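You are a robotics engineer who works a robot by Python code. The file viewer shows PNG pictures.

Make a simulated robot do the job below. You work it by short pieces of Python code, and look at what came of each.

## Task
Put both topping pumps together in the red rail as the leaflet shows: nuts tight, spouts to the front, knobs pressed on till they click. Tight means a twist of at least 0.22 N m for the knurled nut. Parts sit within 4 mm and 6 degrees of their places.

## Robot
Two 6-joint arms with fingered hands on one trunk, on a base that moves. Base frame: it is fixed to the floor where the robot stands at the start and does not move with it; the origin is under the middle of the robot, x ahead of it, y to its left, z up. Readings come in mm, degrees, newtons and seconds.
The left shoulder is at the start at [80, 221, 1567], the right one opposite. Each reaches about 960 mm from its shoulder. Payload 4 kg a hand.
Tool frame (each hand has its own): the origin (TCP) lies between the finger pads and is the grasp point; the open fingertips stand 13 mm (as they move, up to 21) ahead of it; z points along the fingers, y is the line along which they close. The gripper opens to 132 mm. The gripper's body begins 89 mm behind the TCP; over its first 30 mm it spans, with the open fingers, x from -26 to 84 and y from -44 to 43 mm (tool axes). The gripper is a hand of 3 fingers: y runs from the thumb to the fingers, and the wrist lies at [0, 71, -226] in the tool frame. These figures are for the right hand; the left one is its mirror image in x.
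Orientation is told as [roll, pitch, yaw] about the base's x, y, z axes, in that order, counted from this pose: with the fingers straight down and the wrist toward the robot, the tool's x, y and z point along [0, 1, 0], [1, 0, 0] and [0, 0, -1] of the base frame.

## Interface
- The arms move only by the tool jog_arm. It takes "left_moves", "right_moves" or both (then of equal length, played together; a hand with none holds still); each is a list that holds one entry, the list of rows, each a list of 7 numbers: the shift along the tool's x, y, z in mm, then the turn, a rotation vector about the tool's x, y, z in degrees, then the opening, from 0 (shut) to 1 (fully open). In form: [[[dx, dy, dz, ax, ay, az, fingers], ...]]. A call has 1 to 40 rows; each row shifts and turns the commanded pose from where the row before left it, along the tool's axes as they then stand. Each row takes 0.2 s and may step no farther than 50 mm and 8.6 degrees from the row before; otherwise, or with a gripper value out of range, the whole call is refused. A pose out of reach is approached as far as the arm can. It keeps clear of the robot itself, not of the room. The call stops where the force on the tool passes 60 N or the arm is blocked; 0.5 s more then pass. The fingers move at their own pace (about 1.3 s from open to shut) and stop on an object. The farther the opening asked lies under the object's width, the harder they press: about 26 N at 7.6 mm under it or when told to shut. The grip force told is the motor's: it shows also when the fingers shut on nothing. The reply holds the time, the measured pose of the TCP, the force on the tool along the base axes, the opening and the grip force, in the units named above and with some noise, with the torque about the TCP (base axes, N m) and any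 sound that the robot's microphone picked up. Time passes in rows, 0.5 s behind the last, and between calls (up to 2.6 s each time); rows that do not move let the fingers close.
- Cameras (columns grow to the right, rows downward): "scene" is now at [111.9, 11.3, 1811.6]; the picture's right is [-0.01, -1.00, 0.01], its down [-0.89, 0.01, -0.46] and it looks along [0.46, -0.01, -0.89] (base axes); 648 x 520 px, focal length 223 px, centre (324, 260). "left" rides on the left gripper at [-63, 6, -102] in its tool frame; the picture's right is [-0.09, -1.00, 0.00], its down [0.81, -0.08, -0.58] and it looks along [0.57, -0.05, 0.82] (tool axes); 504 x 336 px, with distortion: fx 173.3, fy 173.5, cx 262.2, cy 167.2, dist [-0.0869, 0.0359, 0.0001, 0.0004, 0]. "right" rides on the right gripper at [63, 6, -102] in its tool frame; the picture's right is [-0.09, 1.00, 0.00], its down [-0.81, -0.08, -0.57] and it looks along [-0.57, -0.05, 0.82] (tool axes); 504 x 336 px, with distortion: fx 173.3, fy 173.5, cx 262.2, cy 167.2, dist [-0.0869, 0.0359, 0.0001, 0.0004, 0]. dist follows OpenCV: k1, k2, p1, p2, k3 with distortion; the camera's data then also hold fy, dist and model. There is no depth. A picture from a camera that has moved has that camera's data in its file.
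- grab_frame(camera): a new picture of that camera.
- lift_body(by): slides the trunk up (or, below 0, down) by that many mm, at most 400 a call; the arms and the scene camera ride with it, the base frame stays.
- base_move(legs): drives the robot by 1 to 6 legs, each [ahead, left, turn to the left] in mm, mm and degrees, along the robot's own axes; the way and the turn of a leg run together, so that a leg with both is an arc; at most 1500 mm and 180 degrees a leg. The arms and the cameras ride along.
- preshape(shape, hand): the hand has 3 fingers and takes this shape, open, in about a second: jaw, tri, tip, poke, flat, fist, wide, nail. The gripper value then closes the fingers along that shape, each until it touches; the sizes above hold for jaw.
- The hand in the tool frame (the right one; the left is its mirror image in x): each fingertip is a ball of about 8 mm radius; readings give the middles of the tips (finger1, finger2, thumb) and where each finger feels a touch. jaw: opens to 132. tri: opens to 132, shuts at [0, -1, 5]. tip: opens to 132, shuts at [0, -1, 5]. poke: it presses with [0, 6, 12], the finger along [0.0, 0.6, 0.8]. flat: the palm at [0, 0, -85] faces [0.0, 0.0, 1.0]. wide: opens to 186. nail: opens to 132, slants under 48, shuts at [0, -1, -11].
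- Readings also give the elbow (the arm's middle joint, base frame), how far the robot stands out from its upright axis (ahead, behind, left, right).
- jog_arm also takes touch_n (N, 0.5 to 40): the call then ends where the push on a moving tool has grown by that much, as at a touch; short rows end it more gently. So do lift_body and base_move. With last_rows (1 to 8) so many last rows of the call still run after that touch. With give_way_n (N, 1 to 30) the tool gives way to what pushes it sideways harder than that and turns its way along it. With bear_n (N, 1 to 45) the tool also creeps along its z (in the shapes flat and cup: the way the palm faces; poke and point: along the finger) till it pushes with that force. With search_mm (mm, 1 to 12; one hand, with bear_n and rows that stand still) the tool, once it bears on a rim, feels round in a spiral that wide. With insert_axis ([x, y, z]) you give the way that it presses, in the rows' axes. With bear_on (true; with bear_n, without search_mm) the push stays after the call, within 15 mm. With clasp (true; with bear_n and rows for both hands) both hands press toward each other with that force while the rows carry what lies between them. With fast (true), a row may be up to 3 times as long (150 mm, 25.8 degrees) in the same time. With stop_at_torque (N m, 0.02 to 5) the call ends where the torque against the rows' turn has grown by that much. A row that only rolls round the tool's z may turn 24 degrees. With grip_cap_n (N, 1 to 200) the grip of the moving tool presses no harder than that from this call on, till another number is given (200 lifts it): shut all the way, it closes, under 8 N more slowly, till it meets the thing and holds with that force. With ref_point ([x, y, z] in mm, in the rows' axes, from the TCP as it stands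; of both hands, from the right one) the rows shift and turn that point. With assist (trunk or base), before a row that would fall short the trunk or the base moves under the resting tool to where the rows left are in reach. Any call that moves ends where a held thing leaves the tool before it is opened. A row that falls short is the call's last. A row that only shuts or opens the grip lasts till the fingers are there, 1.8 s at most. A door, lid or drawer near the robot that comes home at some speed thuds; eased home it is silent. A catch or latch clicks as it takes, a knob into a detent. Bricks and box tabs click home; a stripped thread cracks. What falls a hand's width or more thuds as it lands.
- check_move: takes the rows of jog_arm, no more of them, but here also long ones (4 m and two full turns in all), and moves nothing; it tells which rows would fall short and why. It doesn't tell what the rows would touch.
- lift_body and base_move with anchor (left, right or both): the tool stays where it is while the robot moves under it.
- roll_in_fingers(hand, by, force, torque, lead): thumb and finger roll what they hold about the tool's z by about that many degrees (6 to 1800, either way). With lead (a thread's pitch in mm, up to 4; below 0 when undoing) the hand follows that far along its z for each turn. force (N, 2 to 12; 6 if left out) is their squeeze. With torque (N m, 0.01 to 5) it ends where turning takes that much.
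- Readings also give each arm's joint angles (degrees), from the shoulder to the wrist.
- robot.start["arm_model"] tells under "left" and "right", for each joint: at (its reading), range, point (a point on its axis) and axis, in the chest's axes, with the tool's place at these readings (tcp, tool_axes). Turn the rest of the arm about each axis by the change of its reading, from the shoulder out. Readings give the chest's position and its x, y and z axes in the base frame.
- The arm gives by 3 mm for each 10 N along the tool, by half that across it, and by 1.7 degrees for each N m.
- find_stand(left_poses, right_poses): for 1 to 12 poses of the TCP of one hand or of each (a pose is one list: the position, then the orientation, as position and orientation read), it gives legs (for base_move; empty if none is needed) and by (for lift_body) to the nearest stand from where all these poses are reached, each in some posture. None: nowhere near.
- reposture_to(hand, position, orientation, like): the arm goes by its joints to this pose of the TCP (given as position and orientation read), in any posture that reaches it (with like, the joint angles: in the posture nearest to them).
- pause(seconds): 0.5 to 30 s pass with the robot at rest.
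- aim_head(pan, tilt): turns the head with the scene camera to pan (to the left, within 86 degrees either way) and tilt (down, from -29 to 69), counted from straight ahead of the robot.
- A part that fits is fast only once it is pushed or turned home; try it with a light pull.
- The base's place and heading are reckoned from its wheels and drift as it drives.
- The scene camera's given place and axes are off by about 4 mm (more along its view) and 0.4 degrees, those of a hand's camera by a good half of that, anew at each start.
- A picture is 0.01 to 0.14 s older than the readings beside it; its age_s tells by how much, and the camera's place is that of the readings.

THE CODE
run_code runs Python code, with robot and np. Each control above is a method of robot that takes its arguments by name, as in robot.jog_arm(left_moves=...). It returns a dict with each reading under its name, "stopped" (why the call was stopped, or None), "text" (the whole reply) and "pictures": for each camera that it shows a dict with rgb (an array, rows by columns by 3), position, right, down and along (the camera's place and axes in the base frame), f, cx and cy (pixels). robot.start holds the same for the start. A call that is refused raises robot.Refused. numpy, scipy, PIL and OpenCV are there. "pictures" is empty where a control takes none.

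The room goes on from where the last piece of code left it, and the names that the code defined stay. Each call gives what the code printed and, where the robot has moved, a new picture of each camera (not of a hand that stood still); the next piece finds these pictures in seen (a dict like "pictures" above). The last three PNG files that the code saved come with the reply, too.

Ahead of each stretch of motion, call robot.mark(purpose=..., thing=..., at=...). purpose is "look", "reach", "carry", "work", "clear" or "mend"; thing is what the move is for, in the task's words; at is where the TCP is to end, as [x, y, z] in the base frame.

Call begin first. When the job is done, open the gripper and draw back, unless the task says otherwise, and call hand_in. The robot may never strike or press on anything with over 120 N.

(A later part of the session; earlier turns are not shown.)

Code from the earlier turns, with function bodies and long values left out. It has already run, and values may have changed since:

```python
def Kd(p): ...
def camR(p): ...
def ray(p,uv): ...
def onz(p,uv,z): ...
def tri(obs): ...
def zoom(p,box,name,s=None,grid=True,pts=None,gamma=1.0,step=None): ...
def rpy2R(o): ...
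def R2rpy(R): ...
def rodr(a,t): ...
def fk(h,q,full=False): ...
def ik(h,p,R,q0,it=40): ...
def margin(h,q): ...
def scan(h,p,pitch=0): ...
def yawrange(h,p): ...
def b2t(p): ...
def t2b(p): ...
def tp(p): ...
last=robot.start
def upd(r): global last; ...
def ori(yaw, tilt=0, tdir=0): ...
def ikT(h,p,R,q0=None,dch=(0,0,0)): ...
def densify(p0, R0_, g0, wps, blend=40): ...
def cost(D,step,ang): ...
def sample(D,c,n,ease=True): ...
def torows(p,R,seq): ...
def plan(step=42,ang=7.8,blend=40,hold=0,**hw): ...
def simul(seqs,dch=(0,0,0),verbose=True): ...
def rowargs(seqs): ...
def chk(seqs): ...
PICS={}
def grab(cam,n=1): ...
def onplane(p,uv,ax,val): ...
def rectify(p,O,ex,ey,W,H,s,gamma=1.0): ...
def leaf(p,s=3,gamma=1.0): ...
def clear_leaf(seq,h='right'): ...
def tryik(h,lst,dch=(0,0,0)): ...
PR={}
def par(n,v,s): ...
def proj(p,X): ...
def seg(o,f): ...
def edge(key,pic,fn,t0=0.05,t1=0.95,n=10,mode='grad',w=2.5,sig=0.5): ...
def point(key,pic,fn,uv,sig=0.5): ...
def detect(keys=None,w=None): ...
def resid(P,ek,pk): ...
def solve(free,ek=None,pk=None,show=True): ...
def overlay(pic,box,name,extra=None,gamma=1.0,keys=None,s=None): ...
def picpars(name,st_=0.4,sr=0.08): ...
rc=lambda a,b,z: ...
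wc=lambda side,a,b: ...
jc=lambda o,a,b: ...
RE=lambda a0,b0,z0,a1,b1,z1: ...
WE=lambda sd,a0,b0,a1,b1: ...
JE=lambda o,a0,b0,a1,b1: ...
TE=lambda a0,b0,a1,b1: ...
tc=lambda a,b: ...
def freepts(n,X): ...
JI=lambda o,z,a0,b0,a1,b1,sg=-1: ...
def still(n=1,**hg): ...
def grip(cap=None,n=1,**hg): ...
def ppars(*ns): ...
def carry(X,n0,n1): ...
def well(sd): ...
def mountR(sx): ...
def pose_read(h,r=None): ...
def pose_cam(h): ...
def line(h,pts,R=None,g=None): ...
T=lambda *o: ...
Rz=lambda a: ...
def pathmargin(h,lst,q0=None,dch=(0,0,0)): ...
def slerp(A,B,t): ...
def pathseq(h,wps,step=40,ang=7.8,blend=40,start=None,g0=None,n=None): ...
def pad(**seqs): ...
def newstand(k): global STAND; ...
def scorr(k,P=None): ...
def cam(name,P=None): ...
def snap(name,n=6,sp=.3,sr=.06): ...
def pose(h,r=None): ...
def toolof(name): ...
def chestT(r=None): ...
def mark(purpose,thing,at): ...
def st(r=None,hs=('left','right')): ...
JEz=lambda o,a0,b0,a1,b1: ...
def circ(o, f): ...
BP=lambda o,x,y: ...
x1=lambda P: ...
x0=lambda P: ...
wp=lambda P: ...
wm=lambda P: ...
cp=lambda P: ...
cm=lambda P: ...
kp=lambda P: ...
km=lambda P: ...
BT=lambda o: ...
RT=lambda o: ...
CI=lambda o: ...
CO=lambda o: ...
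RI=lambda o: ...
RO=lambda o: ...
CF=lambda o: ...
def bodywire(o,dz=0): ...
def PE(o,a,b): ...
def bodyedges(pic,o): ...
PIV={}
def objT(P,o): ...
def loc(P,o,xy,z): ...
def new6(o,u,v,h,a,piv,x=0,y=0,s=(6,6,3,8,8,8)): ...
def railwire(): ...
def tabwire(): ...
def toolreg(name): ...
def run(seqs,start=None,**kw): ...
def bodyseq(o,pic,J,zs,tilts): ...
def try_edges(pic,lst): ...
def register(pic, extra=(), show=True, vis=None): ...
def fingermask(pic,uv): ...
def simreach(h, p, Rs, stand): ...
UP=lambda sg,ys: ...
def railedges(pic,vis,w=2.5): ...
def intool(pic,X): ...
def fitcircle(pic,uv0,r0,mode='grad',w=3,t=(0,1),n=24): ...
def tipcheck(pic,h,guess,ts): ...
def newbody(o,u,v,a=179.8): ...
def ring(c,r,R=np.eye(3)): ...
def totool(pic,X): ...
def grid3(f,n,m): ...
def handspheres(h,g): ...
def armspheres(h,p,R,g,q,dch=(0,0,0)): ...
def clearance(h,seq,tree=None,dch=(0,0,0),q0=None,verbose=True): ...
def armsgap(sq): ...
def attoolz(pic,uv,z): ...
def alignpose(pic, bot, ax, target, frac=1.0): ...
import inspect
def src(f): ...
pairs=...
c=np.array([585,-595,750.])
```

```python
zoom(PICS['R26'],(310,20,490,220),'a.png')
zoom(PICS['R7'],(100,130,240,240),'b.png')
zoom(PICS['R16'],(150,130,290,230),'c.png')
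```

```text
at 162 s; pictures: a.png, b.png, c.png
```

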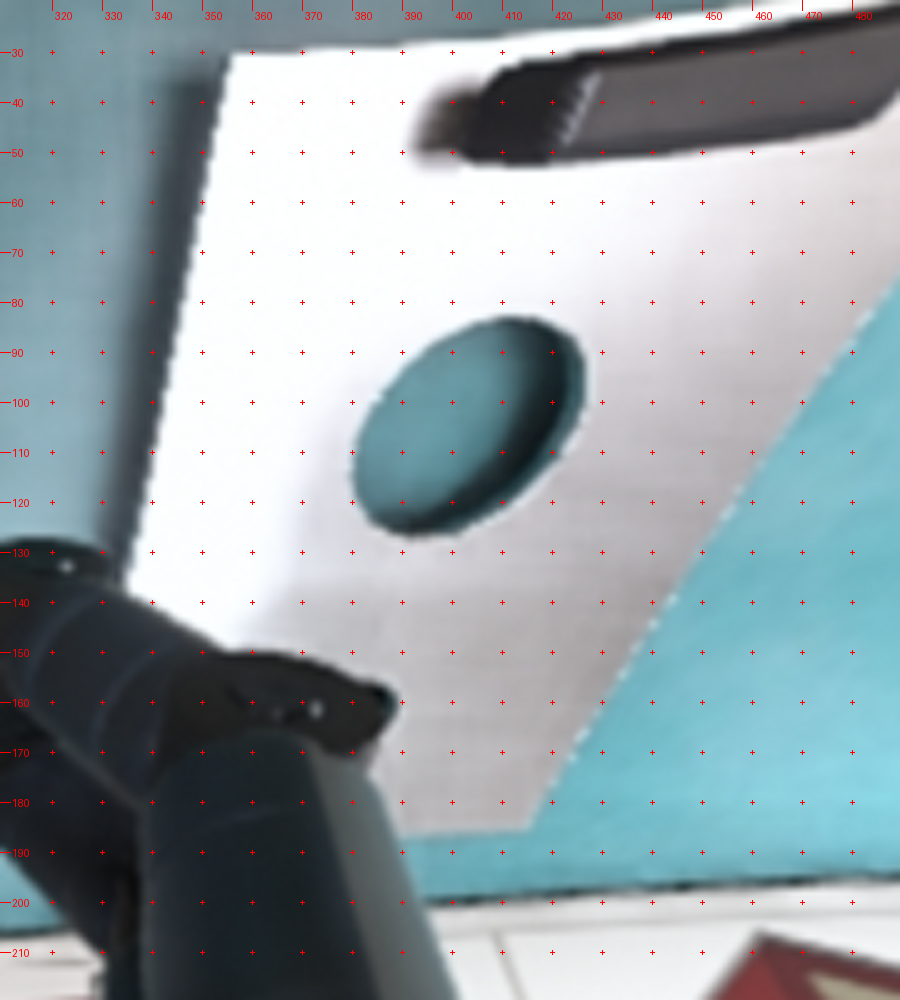

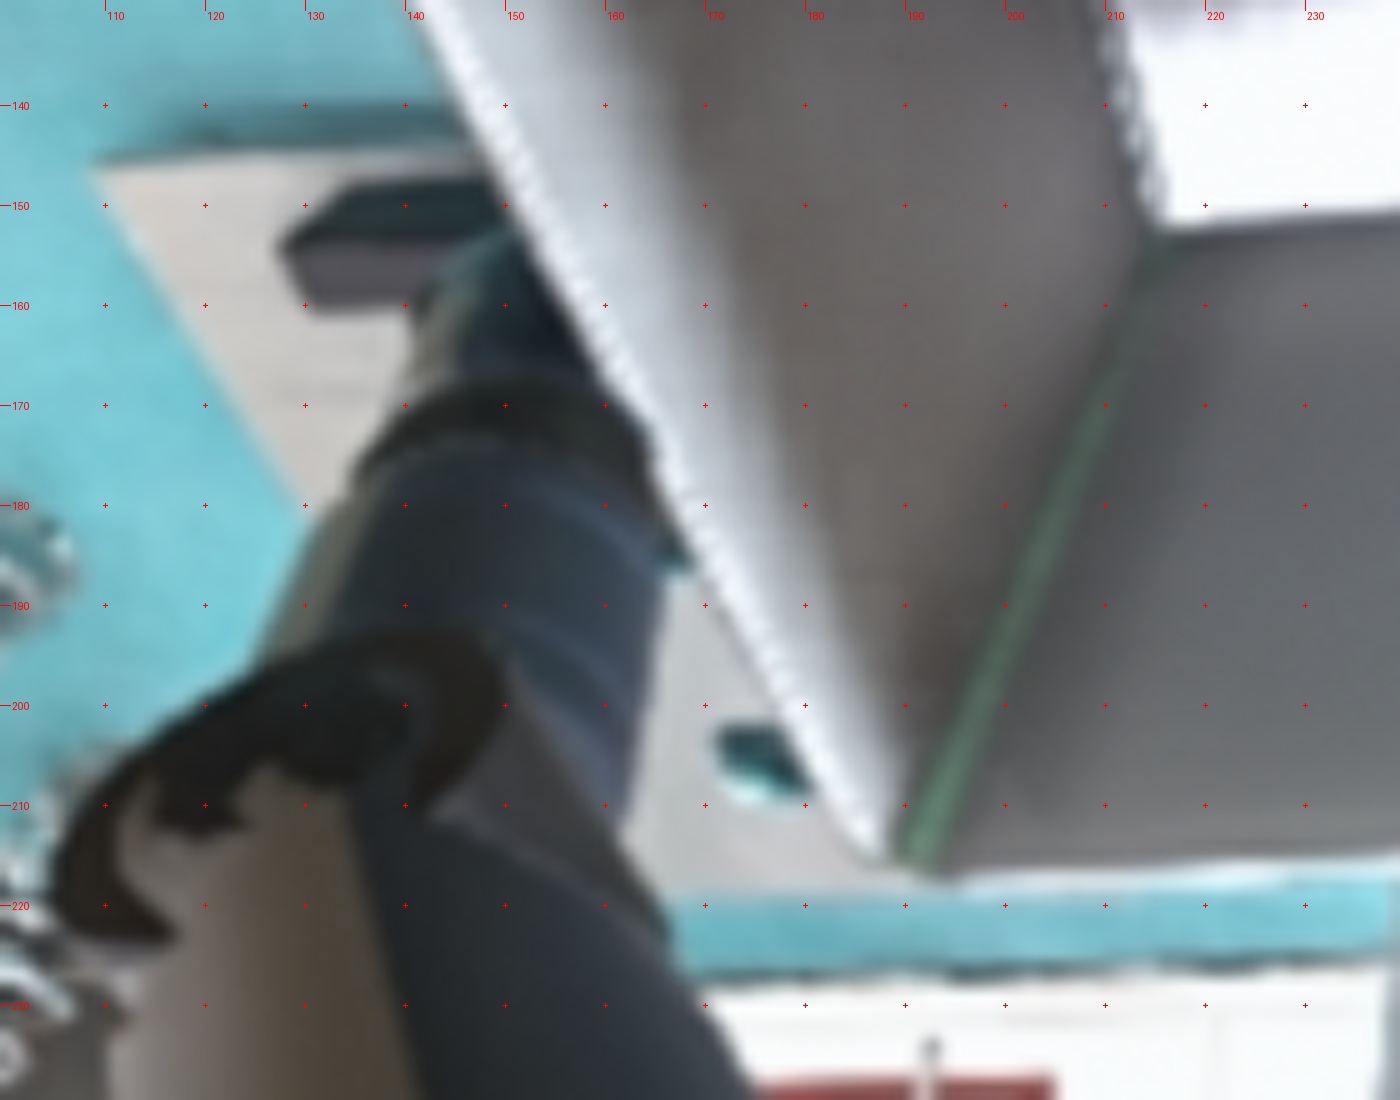

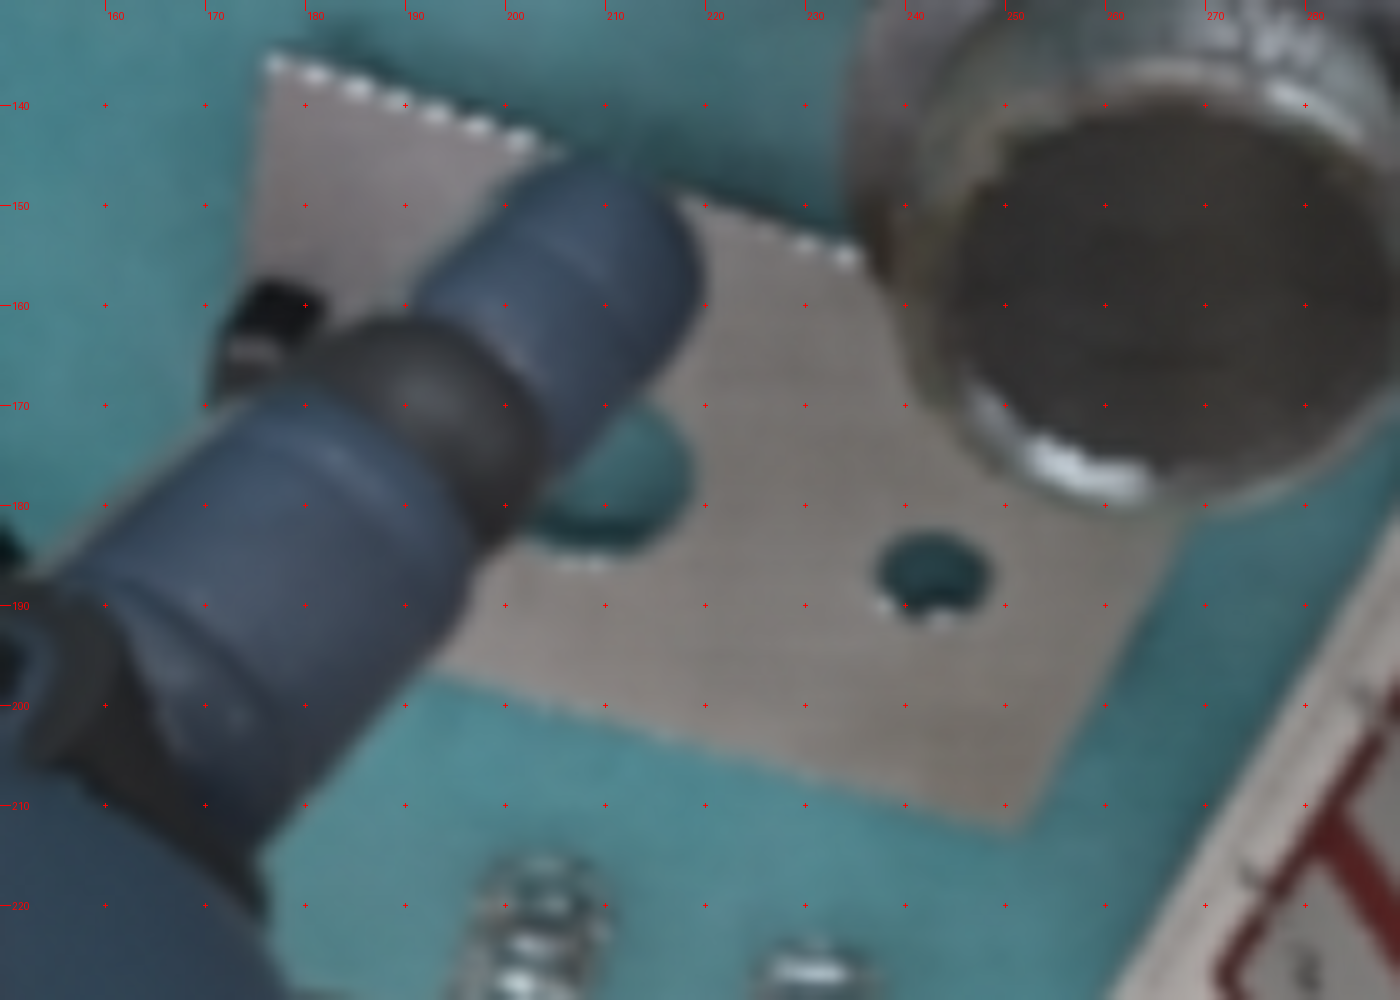

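```python
r_=ikT('left',np.array([808,235,756.]),ori(-90)); print(r_)
```

```text
(array([ 10.6 ,  13.79,   0.  ,  72.1 , -39.47, -79.85, -95.53]), np.float64(8.901267087782928e-05))
at 162 s; pictures: none, as the robot has not moved
```

```python
def sweep(h,pts,yaws,tilts=None,dch=(0,0,0),q0=None,show=True):
    q=q0
    out=[]
    for i,(p,y) in enumerate(zip(pts,yaws)):
        R=ori(y) if tilts is None else ori(y,*tilts[i])
        q,e=ikT(h,np.array(p,float),R,q,dch)
        out.append((np.round(p).astype(int).tolist(),round(y),np.round(q).astype(int).tolist(),round(float(e),1),round(float(margin(h,q)),1)))
        if show: print(out[-1])
    return q
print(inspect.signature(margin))
for dz in (0,100,180):
    print('dz',dz,'left')
    n=9
    pts=[np.array([808,235,756.])]+[np.array([808,235,800.])+(np.array([640,-30,980.])-np.array([808,235,800.]))*t for t in np.linspace(0,1,n)]+[np.array([640,-30,870.])]
    yaws=[-90]+list(np.linspace(-90,90,n))+[90]
    sweep('left',pts,yaws,dch=(0,0,dz))
```

```text
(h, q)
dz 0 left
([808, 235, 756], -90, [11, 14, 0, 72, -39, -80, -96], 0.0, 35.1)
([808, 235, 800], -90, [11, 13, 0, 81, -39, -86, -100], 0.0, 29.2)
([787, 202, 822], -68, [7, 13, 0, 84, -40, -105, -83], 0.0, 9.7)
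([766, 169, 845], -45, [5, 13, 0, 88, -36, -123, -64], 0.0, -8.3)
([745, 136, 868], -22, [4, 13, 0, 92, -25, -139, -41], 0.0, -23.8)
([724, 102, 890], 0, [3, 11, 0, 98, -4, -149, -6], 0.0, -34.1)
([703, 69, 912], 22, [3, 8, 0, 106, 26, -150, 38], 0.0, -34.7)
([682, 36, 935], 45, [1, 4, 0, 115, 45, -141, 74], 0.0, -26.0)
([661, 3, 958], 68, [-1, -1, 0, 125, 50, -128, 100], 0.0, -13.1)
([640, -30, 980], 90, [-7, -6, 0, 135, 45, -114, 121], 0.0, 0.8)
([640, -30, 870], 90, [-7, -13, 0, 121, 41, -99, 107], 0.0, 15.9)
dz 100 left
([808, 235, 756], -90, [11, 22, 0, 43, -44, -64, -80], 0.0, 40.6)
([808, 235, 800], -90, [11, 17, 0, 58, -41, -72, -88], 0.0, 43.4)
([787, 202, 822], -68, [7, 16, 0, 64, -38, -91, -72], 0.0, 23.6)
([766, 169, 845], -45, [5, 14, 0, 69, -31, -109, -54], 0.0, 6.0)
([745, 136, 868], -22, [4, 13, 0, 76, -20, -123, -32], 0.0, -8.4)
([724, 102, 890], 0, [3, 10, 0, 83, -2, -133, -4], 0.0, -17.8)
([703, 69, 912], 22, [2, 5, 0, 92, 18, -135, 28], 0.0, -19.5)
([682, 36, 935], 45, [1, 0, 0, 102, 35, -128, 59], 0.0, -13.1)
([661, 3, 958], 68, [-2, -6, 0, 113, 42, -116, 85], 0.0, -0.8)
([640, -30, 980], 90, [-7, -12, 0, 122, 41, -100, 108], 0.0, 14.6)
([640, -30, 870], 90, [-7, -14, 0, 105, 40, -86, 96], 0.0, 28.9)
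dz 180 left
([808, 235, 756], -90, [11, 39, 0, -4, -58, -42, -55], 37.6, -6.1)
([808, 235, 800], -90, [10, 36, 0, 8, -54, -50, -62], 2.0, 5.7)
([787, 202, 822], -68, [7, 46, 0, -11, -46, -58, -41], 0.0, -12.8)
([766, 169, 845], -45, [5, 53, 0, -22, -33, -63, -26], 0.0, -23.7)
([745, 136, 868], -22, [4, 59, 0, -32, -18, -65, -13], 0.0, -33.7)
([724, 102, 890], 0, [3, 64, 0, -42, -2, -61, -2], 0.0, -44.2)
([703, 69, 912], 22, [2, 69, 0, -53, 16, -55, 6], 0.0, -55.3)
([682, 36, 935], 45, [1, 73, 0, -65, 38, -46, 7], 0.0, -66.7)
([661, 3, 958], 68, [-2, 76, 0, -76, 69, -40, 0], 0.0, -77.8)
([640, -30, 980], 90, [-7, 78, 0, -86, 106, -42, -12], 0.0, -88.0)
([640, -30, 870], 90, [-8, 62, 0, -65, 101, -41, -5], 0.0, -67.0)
at 162 s; pictures: none, as the robot has not moved
```

```python
for dz in (0,70,120):
  for y0,y1 in ((90,-90),(-90,90)):
    print('dz',dz,'right',y0,y1)
    n=5
    a=np.array([585,-596,800.]);b=np.array([640,-175,975.])
    pts=[np.array([585,-596,756.])]+[a+(b-a)*t for t in np.linspace(0,1,n)]+[np.array([640,-175,870.])]
    yaws=[y0]+list(np.linspace(y0,y1,n))+[y1]
    sweep('right',pts,yaws,dch=(0,0,dz),q0=np.array([-50,10,0,90,0,-90,0.]) if y0<0 else np.array([-50,0,0,90,-30,-70,-120.]))
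```

```text
dz 0 right 90 -90
([585, -596, 756], 90, [35, -15, 0, 104, -35, -68, -117], 0.0, 42.8)
([585, -596, 800], 90, [35, -15, 0, 112, -34, -74, -122], 0.0, 35.2)
([599, -491, 844], 45, [15, -11, 0, 116, -40, -120, -75], 0.0, -5.3)
([612, -386, 888], 0, [4, -6, 0, 118, -6, -152, -7], 0.0, -36.8)
([626, -280, 931], -45, [-6, -4, 0, 124, 47, -137, 81], 0.0, -22.0)
([640, -175, 975], -90, [-23, -3, 0, 131, 38, -106, 131], 0.0, 8.9)
([640, -175, 870], -90, [-22, -10, 0, 118, 36, -91, 119], 0.0, 24.1)
dz 0 right -90 90
([585, -596, 756], -90, [53, 0, 0, 90, 27, -120, 45], 0.0, -5.3)
([585, -596, 800], -90, [53, 0, 0, 97, 29, -127, 49], 0.0, -11.8)
([599, -491, 844], -45, [31, -5, 0, 110, 15, -143, 23], 0.0, -27.7)
([612, -386, 888], 0, [4, -6, 0, 118, -6, -152, -7], 0.0, -36.8)
([626, -280, 931], 45, [-23, -1, 0, 120, -34, -153, -48], 0.0, -38.3)
([640, -175, 975], 90, [-42, 8, 0, 118, -53, -143, -86], 0.0, -27.9)
([640, -175, 870], 90, [-42, 2, 0, 106, -39, -131, -68], 0.0, -15.5)
dz 70 right 90 -90
([585, -596, 756], 90, [35, -12, 0, 90, -39, -58, -110], 0.0, 53.7)
([585, -596, 800], 90, [35, -14, 0, 99, -36, -64, -115], 0.0, 47.8)
([599, -491, 844], 45, [15, -11, 0, 104, -37, -111, -67], 0.0, 4.0)
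([612, -386, 888], 0, [4, -8, 0, 108, -4, -140, -6], 0.0, -25.0)
([626, -280, 931], -45, [-6, -8, 0, 115, 39, -128, 70], 0.0, -13.0)
([640, -175, 975], -90, [-22, -8, 0, 123, 36, -96, 123], 0.0, 19.1)
([640, -175, 870], -90, [-22, -11, 0, 108, 37, -81, 112], 0.0, 33.6)
dz 70 right -90 90
([585, -596, 756], -90, [53, 3, 0, 75, 24, -109, 39], 0.0, 5.8)
([585, -596, 800], -90, [53, 1, 0, 85, 26, -116, 43], 0.0, -1.3)
([599, -491, 844], -45, [31, -6, 0, 99, 12, -131, 19], 0.0, -16.3)
([612, -386, 888], 0, [4, -8, 0, 108, -4, -140, -6], 0.0, -25.0)
([626, -280, 931], 45, [-22, -4, 0, 111, -25, -143, -37], 0.0, -27.7)
([640, -175, 975], 90, [-42, 3, 0, 111, -43, -135, -73], 0.0, -19.9)
([640, -175, 870], 90, [-42, 1, 0, 96, -34, -121, -60], 0.0, -6.2)
dz 120 right 90 -90
([585, -596, 756], 90, [35, -9, 0, 78, -42, -52, -103], 0.0, 56.9)
([585, -596, 800], 90, [35, -12, 0, 89, -39, -58, -109], 0.0, 54.0)
([599, -491, 844], 45, [15, -10, 0, 95, -35, -104, -62], 0.0, 10.7)
([612, -386, 888], 0, [4, -8, 0, 100, -4, -132, -5], 0.0, -16.7)
([626, -280, 931], -45, [-6, -9, 0, 108, 35, -121, 64], 0.0, -6.3)
([640, -175, 975], -90, [-22, -10, 0, 116, 36, -89, 117], 0.0, 26.1)
([640, -175, 870], -90, [-22, -10, 0, 99, 38, -75, 107], 0.0, 40.2)
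dz 120 right -90 90
([585, -596, 756], -90, [53, 7, 0, 61, 23, -100, 35], 0.0, 14.9)
([585, -596, 800], -90, [53, 3, 0, 73, 24, -108, 39], 0.0, 6.9)
([599, -491, 844], -45, [31, -5, 0, 89, 11, -123, 17], 0.0, -8.1)
([612, -386, 888], 0, [4, -8, 0, 100, -4, -132, -5], 0.0, -16.7)
([626, -280, 931], 45, [-22, -5, 0, 104, -21, -135, -32], 0.0, -20.0)
([640, -175, 975], 90, [-42, 2, 0, 104, -38, -129, -66], 0.0, -13.6)
([640, -175, 870], 90, [-42, 1, 0, 87, -32, -114, -54], 0.0, 0.9)
at 162 s; pictures: none, as the robot has not moved
```

```python
pl,Rl=pose('left')
mark('clear','left piston',pl+[0,0,77])
sq={'left':[(pl+[0,0,-3],Rl,0.0),(pl+[0,0,-3],Rl,0.28)]}
run(sq)
snap('L44')
zoom(PICS['L44'],(180,40,360,200),'a.png')
print(last['text'][-600:])
```

```text
left p [661.9 -28.4 930.9] rpy [   4.3   -5.3 -165.2] F [-0.7 -0.1  0.1] T [ 0.01 -0.    0.  ] w 37.8 gf 0.1 q [-25, -13, 0, 133, -19, -89, -144] touch None
t 162.8 stopped None chest z 1401.7
w
right_fingertips: [[11.9, 7.4, 4.3], [-12.2, 14.1, 5.4], [0.1, -3.7, 4.2]]
right_touch: [[5.4, 7.7, 4.0], [-6.0, 11.4, 5.4], [-0.1, 2.8, 4.4]]
right_joint angles: [-10.9, 29.5, 0.0, 63.4, -38.0, -78.4, -107.6]
right_elbow: [633.2, -139.4, 1093.3]
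left joints allow a turn about the tool's z of: [20.0, -40.0]
trunk travel left (down, up): [-653.0, 187.0]
robot x, y, heading: [296.3, -50.4, 16.7]
stands out: [723.0, 290.0, 315.0, 305.0]
chest position: [315.5, -47.6, 1401.7]
chest axes: [[0.9586, 0.2845, -0.0131], [-0.2846, 0.9587, 0.0004], [0.0127, 0.0034, 0.9999]]
head pan, tilt: [-0.8, 62.2]
at 163 s; pictures: scene, left, a.png
```

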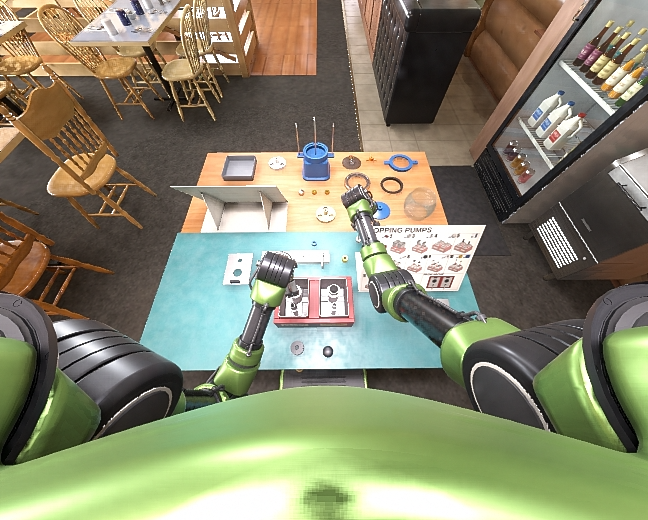

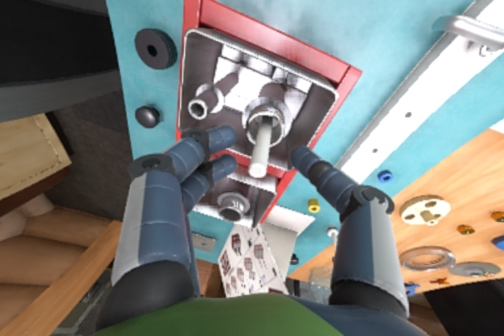

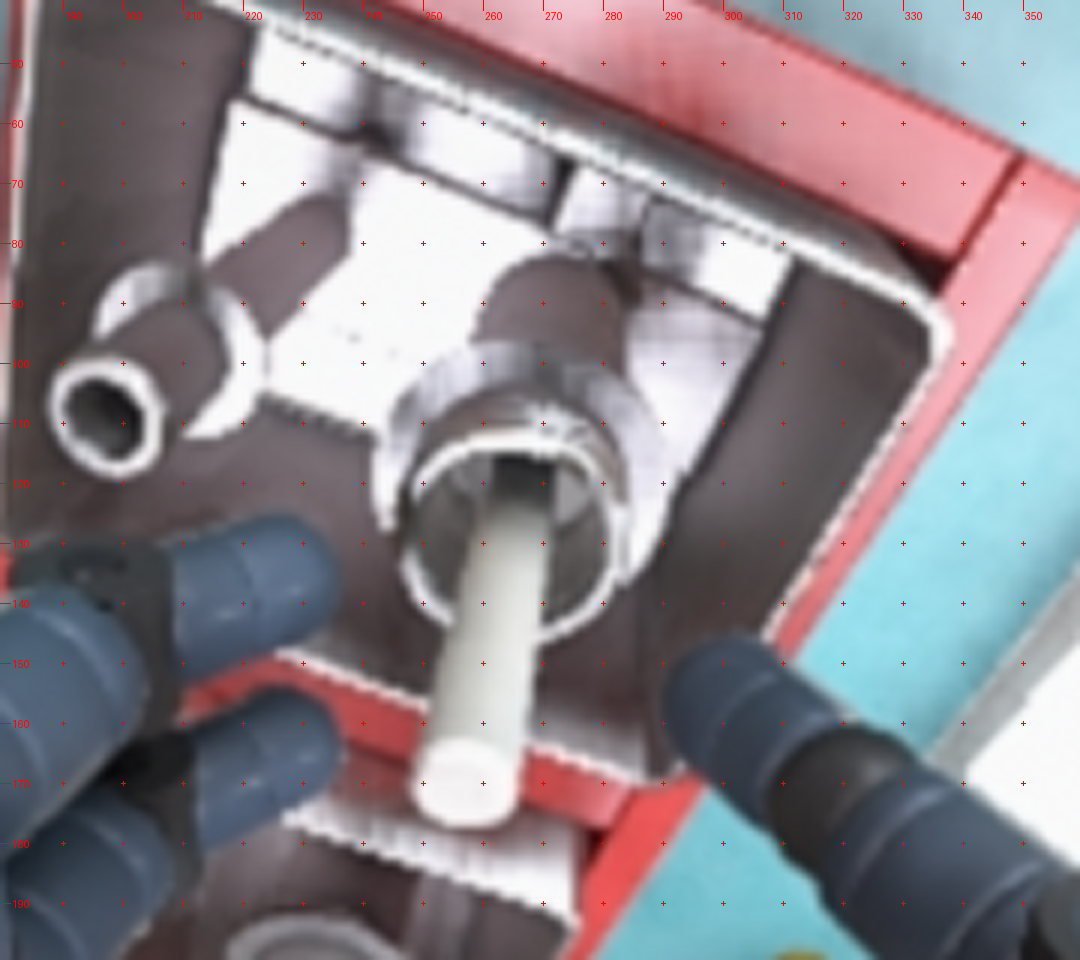

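```python
pl,Rl=pose('left'); pr,Rr=pose('right')
dz=np.array([0,0,80.])
sr=pathseq('right',[((945,-205,960),ori(132),None),((820,-172,1003),ori(150),None),((661,-175,1003),ori(165),None)],start=(pr+dz,Rr),g0=0.0)
sl=pathseq('left',[((720,110,1000),ori(-135),0.6),((808,235,840),ori(-90),1.0)],start=(pl+dz,Rl),g0=0.28)
print(type(sr))
sq=pad(left=sl if not isinstance(sl,dict) else sl['left'],right=sr if not isinstance(sr,dict) else sr['right'])
simul(sq,dch=(0,0,80))
print(clearance('right',sq['right'],dch=(0,0,80)))
print(armsgap(sq))
```

```text
<class 'list'>
left rows 12 min margin 16.0 at 0 [-19, -11, 0, 131, -18, -89, -145] max err 0.0 end [11, 14, 0, 73, -39, -80, -96]
right rows 12 min margin 22.5 at 11 [-41, -6, 0, 124, -33, -93, -133] max err 0.0 end [-41, -6, 0, 124, -33, -93, -133]
right leaflet clearance (27.9, [896.0, -319.0, 1032.0], np.float64(22.0)) at row 0 margin 22.5
(27.9, np.float64(22.491679526162073))
127.6
at 163 s; pictures: none, as the robot has not moved
```

```python
mark('carry','piston into right barrel',(661,-175,1003))
upd(robot.lift_body(by=80)); st()
pl,Rl=pose('left'); pr,Rr=pose('right')
sr=pathseq('right',[((945,-205,960),ori(132),None),((820,-172,1003),ori(150),None),((661,-175,1003),ori(165),None)])
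sl=pathseq('left',[((720,110,1000),ori(-135),0.6),((808,235,840),ori(-90),1.0)])
sq=pad(left=sl,right=sr)
simul(sq); print(clearance('right',sq['right']))
if last['right_grip_width']<10 and last['right_gripper_force']>3:
    run(sq)
snap('L45');snap('R45');snap('S45')
zoom(PICS['R45'],(180,40,360,200),'a.png');zoom(PICS['L45'],(150,20,380,230),'b.png')
```

```text
left p [ 664.3  -29.7 1009.1] rpy [   4.1   -5.4 -165.2] F [-0.2 -0.1  0.2] T [-0.06 -0.01  0.01] w 36.1 gf 0.2 q [-25, -13, 0, 133, -19, -89, -144] touch None
right p [ 953.8 -308.   917.5] rpy [ -0.3  -0.  122. ] F [-0.7  1.1 -0.1] T [0.01 0.03 0.02] w 0.3 gf 4.7 q [-11, 29, 0, 64, -38, -78, -108] touch [[5.0, 7.6, 3.2], [-6.1, 11.3, 4.8], [-0.3, 2.6, 4.1]]
t 164.5 stopped None chest z 1481.4
left rows 12 min margin 16.1 at 0 [-19, -11, 0, 131, -18, -89, -145] max err 0.0 end [11, 13, 0, 74, -39, -80, -96]
right rows 12 min margin 22.2 at 11 [-41, -6, 0, 124, -33, -93, -133] max err 0.0 end [-41, -6, 0, 124, -33, -93, -133]
right leaflet clearance (28.2, [896.0, -318.0, 1032.0], np.float64(22.0)) at row 0 margin 22.2
(28.2, np.float64(22.231073263958663))
left p [804.  236.4 840. ] rpy [  0.1   0.1 -89.9] F [ 0.1  0.5 -0.1] T [0.01 0.02 0.01] w 131.8 gf 0.2 q [10, 11, 0, 78, -40, -82, -96] touch None
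right p [ 661.4 -173.8 1005.7] rpy [  0.1  -0.  165. ] F [-0.4 -0.1 -0.8] T [ 0.01  0.02 -0.01] w 0.3 gf 4.6 q [-41, -8, 0, 127, -33, -93, -133] touch [[4.7, 8.3, 3.2], [-6.3, 10.8, 5.6], [0.3, 2.7, 4.6]]
t 167.4 stopped None chest z 1481.0
at 167 s; pictures: scene, right, left, a.png, b.png
```

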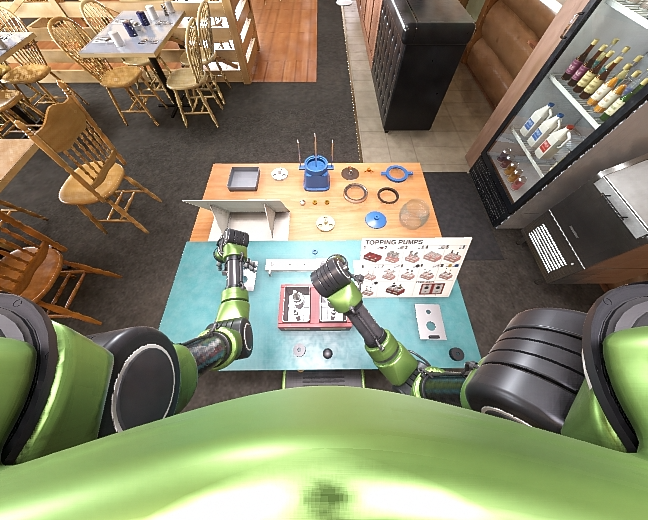

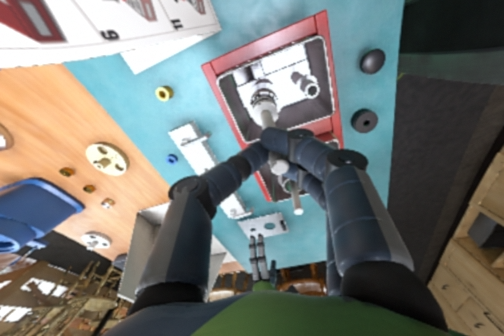

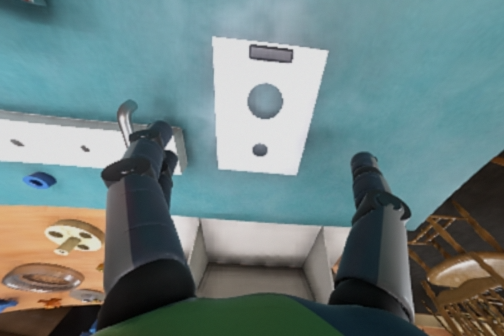

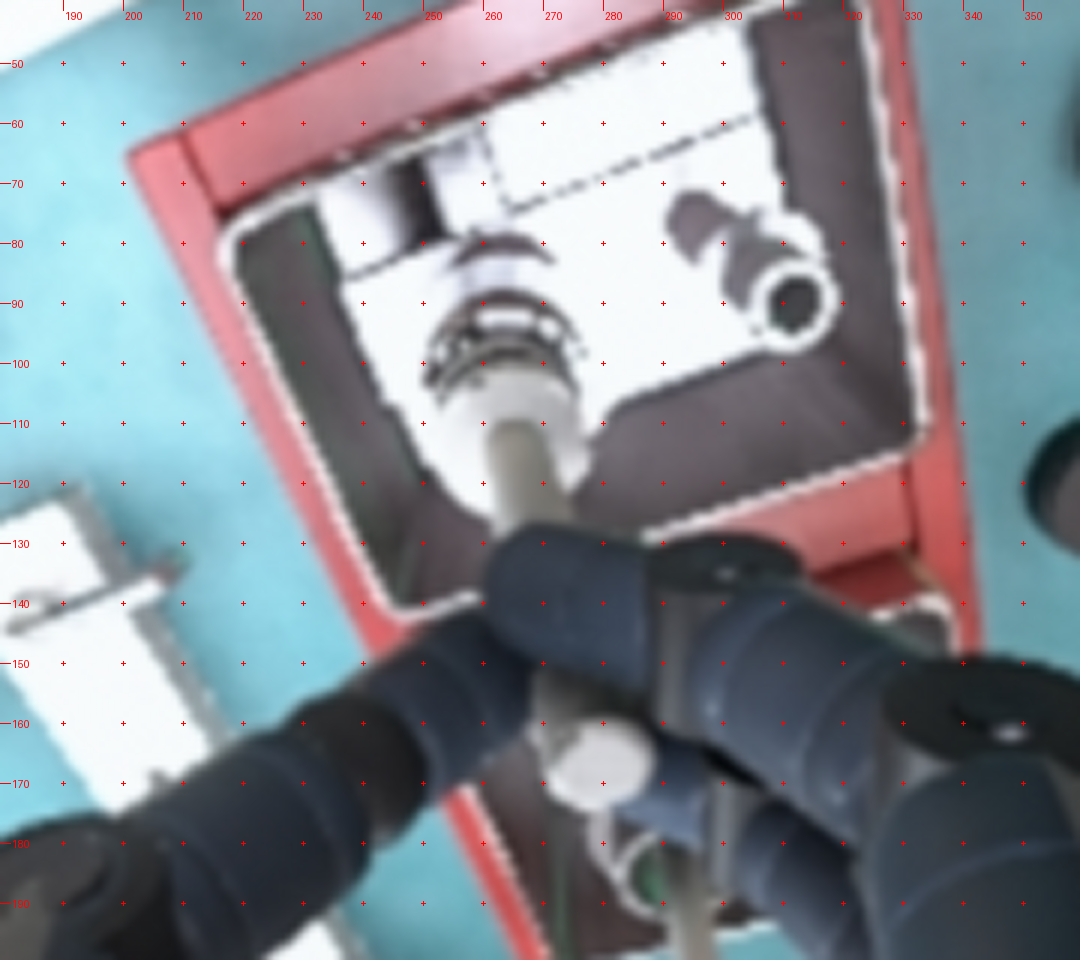

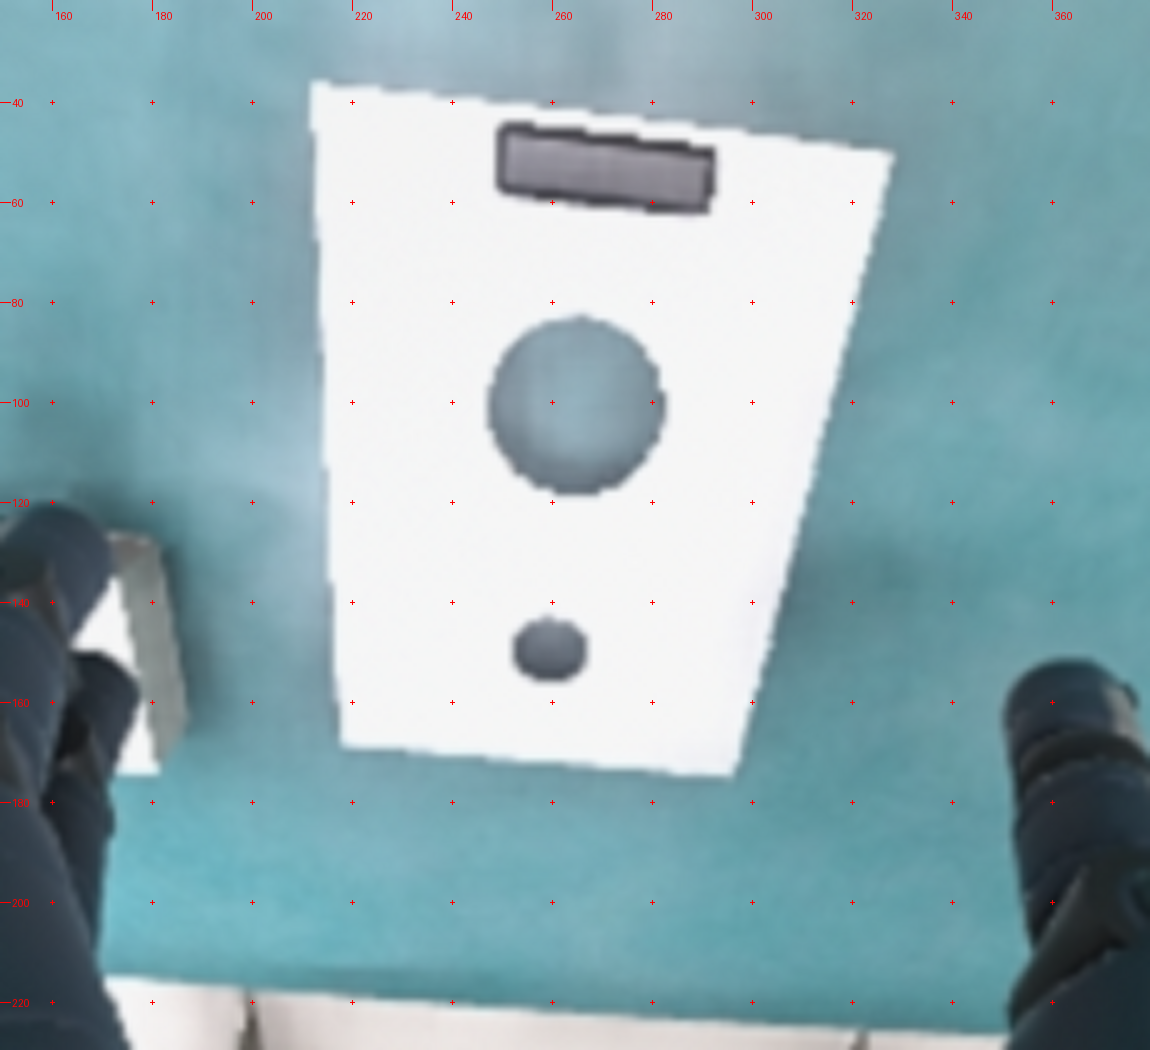

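```python
ks=railedges('R45',[(0,.6,.98,8),(1,.05,.95,10),(2,.7,.98,8),(8,.15,.85,8),(10,.15,.85,8),(11,.1,.9,6)],3)
for it in range(3):
    detect(ks,w=4 if it==0 else 2); solve(ppars('R45'),ks,[],show=(it==2))
print({k:round(PR[k],2) for k in ppars('R45')})
overlay('R45',(180,0,360,180),'a.png',extra=[ring(loc(PR,'BR',[0,0],PR['btz'])[0],15),RI('BR')(PR,np.linspace(0,1,30))],keys=ks)
zoom(PICS['R45'],(235,80,305,180),'b.png',gamma=2.2)
print(fitcircle('R43',(265.5,114.5),12.8,t=(0.35,1.15)), fitcircle('R43',(278,166.5),7.8),fitcircle('R45',(279.3,166.5),7.8))
```

```text
rms px {'R45_5x': 1.0}
{'R45_t0': 1.02, 'R45_t1': 0.02, 'R45_t2': -0.37, 'R45_r0': -0.07, 'R45_r1': -0.17, 'R45_r2': -0.08}
(array([265.8 , 115.05]), np.float64(12.832727632434963)) (array([278.32, 166.94]), np.float64(7.90478101220097)) (array([280.57, 166.7 ]), np.float64(7.32955520012029))
at 167 s; pictures: a.png, b.png
```

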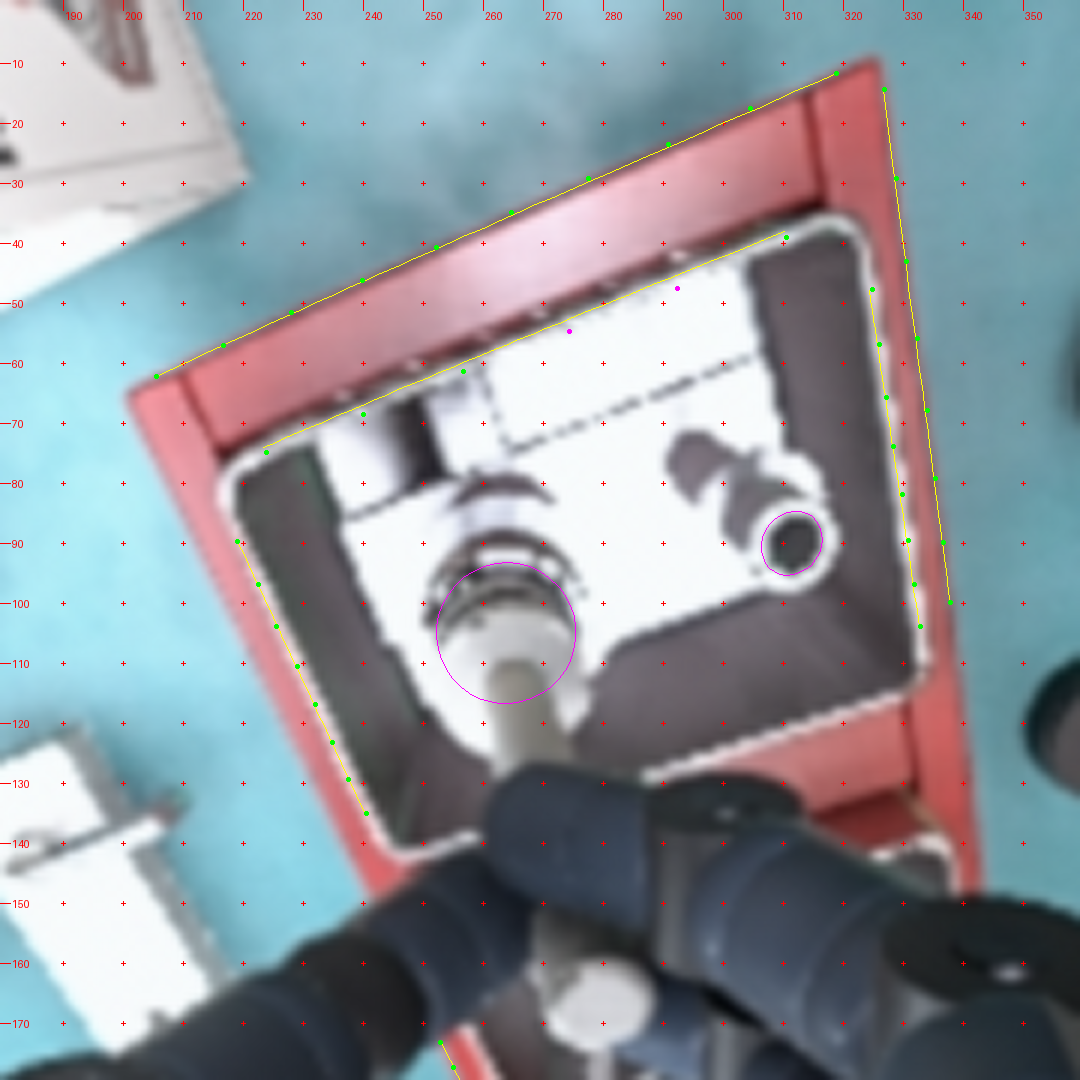

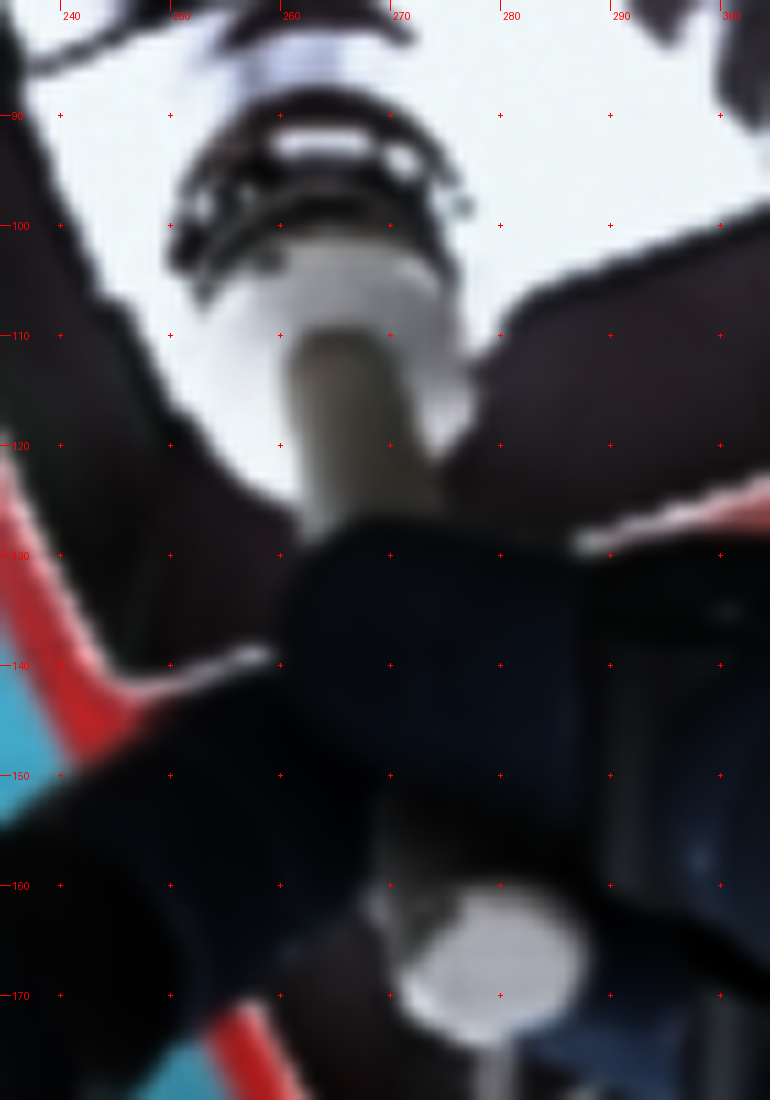

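```python
ks=ks[:5]+try_edges('R45',[(RI('BR'),0,.92,12,'grad',2)])
for it in range(3):
    detect(ks,w=2); solve(ppars('R45'),ks,[],show=(it==2))
print({k:round(PR[k],2) for k in ppars('R45')})
hd=attoolz('R45',(265.3,114.2),80.8); tp_=attoolz('R45',(279.2,167),-13.2)
axR=(hd-tp_)/np.linalg.norm(hd-tp_); botR=hd+16*axR
print(hd,tp_,axR,botR, np.degrees(np.arccos(axR[2])))
mouthR=loc(PR,'BR',[0,0],PR['btz'])[0]
print('mouth',mouthR,'bot',totool('R45',botR))
pn,Rn=alignpose('R45',botR,axR,mouthR+[0,0,6]); print(pn,R2rpy(Rn),toolreg('R45')[0],pose('right')[0])
overlay('R45',(235,80,325,180),'a.png',extra=[ring(mouthR,15),ring(mouthR,18),totool('R45',ring(hd,14.2)),totool('R45',ring(botR,14.2)),totool('R45',ring(tp_,5.2))],keys=ks,gamma=1.5)
```

```text
rms px {'R45_6x': 0.78}
{'R45_t0': 1.06, 'R45_t1': 0.1, 'R45_t2': -0.37, 'R45_r0': -0.08, 'R45_r1': -0.16, 'R45_r2': -0.09}
[ 2.62  3.85 80.8 ] [ -2.45  11.25 -13.2 ] [ 0.05 -0.08  1.  ] [ 3.47  2.59 96.73] 5.451651740348486
mouth [ 660.51 -174.56  883.55] bot [[ 659.66 -176.59  908.74]]
[ 669.89 -178.86  985.82] [ -3.08  -4.5  165.05] [ 662.83 -173.72 1005.47] [ 661.4  -173.83 1005.75]
at 167 s; pictures: a.png
```

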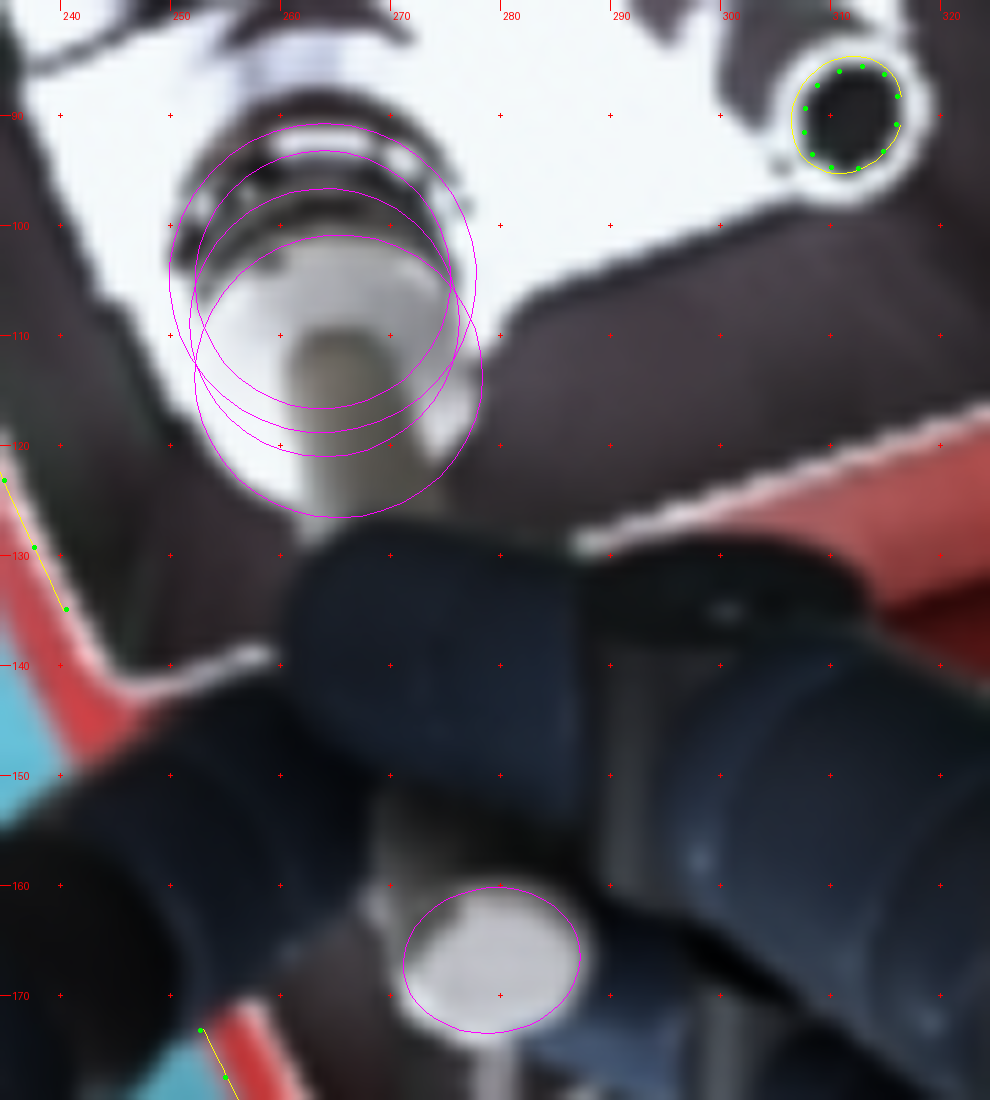

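```python
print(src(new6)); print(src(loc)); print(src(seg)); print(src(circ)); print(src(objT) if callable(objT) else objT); print(PIV)
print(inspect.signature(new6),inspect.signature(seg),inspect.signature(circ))
```

```text
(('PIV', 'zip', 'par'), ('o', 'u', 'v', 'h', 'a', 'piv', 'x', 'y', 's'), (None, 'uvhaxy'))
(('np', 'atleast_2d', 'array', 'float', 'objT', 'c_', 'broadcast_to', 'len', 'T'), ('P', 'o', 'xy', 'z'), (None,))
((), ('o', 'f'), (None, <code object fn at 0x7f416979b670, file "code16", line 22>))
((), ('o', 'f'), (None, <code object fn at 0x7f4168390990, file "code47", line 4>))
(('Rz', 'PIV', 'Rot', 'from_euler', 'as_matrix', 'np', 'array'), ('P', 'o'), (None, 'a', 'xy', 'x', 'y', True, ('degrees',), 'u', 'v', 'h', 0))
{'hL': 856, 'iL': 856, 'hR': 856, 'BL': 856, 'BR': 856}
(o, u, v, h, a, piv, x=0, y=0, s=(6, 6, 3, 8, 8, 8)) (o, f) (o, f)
at 167 s; pictures: none, as the robot has not moved
```

```python
for n_,v_,s_ in [('la',54,3),('lb',96,3),('lw',55,3),('lr1',19,2),('ls',60.3,0.5),('lr2',10,2),('lhx0',40,3),('lhx1',51,3),('lhw',20,3),('lhh',16,4)]: par(n_,v_,s_)
def lseg(o,f):
    def fn(P,t):
        a,b=f(P); a=np.array(a,float); b=np.array(b,float); t=np.atleast_1d(t)
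        X=a[None]+(b-a)[None]*t[:,None]
        return loc(P,o,X[:,:2],X[:,2])
    return fn
def lcirc(o,f):
    def fn(P,t):
        cx,cy,z,r=f(P); t=np.atleast_1d(t)*2*np.pi
        return loc(P,o,np.c_[cx+r*np.cos(t),cy+r*np.sin(t)],np.full(len(t),z))
    return fn
def lidE(o):
    return [lseg(o,lambda P:((-P['la'],-P['lw'],0),(-P['la'],P['lw'],0))),
            lseg(o,lambda P:((-P['la'],P['lw'],0),(P['lb'],P['lw'],0))),
            lseg(o,lambda P:((P['lb'],P['lw'],0),(P['lb'],-P['lw'],0))),
            lseg(o,lambda P:((P['lb'],-P['lw'],0),(-P['la'],-P['lw'],0))),
            lcirc(o,lambda P:(0,0,0,P['lr1'])),lcirc(o,lambda P:(P['ls'],0,0,P['lr2']))]
def lidwire(o):
    return [f(PR,np.linspace(0,1,30)) for f in lidE(o)]
new6('DL',787,235,752,0,0,s=(8,8,5,5,0.1,0.1))
E=lidE('DL')
ks=[]
for pic in ('L45','L33','L11'):
    ks+=try_edges(pic,[(E[i],.05,.95,8,'grad',3) for i in range(4)]+[(E[4],0,.94,16,'grad',3),(E[5],0,.9,10,'grad',3)])
fr=['DLu','DLv','DLh','DLa','la','lb','lw','lr1','lr2','ls']+ppars('L45','L33','L11')
for it in range(4):
    detect(ks,w=[4,3,2,2][it]); solve(fr,ks,[],show=(it==3))
overlay('L45',(190,20,350,190),'a.png',extra=lidwire('DL'),keys=[k for k in ks if k.startswith('L45')])
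print({k:round(PR[k],2) for k in ppars('L45','L33','L11')})
```

```text
DLu=788.46±0.50  DLv=235.81±0.32  DLh=752.20±0.87  DLa=-0.39±0.12  la=54.33±0.31  lb=94.64±0.47  lw=54.69±0.25  lr1=18.82±0.13  lr2=9.10±0.16  ls=59.77±0.31
rms px {}
{'L45_t0': 0.22, 'L45_t1': -0.3, 'L45_t2': 0.2, 'L45_r0': -0.04, 'L45_r1': -0.04, 'L45_r2': -0.02, 'L33_t0': 0.64, 'L33_t1': 0.55, 'L33_t2': -0.47, 'L33_r0': -0.0, 'L33_r1': 0.03, 'L33_r2': 0.06, 'L11_t0': -0.24, 'L11_t1': 0.28, 'L11_t2': -0.19, 'L11_r0': 0.08, 'L11_r1': 0.06, 'L11_r2': -0.03}
at 167 s; pictures: a.png
```

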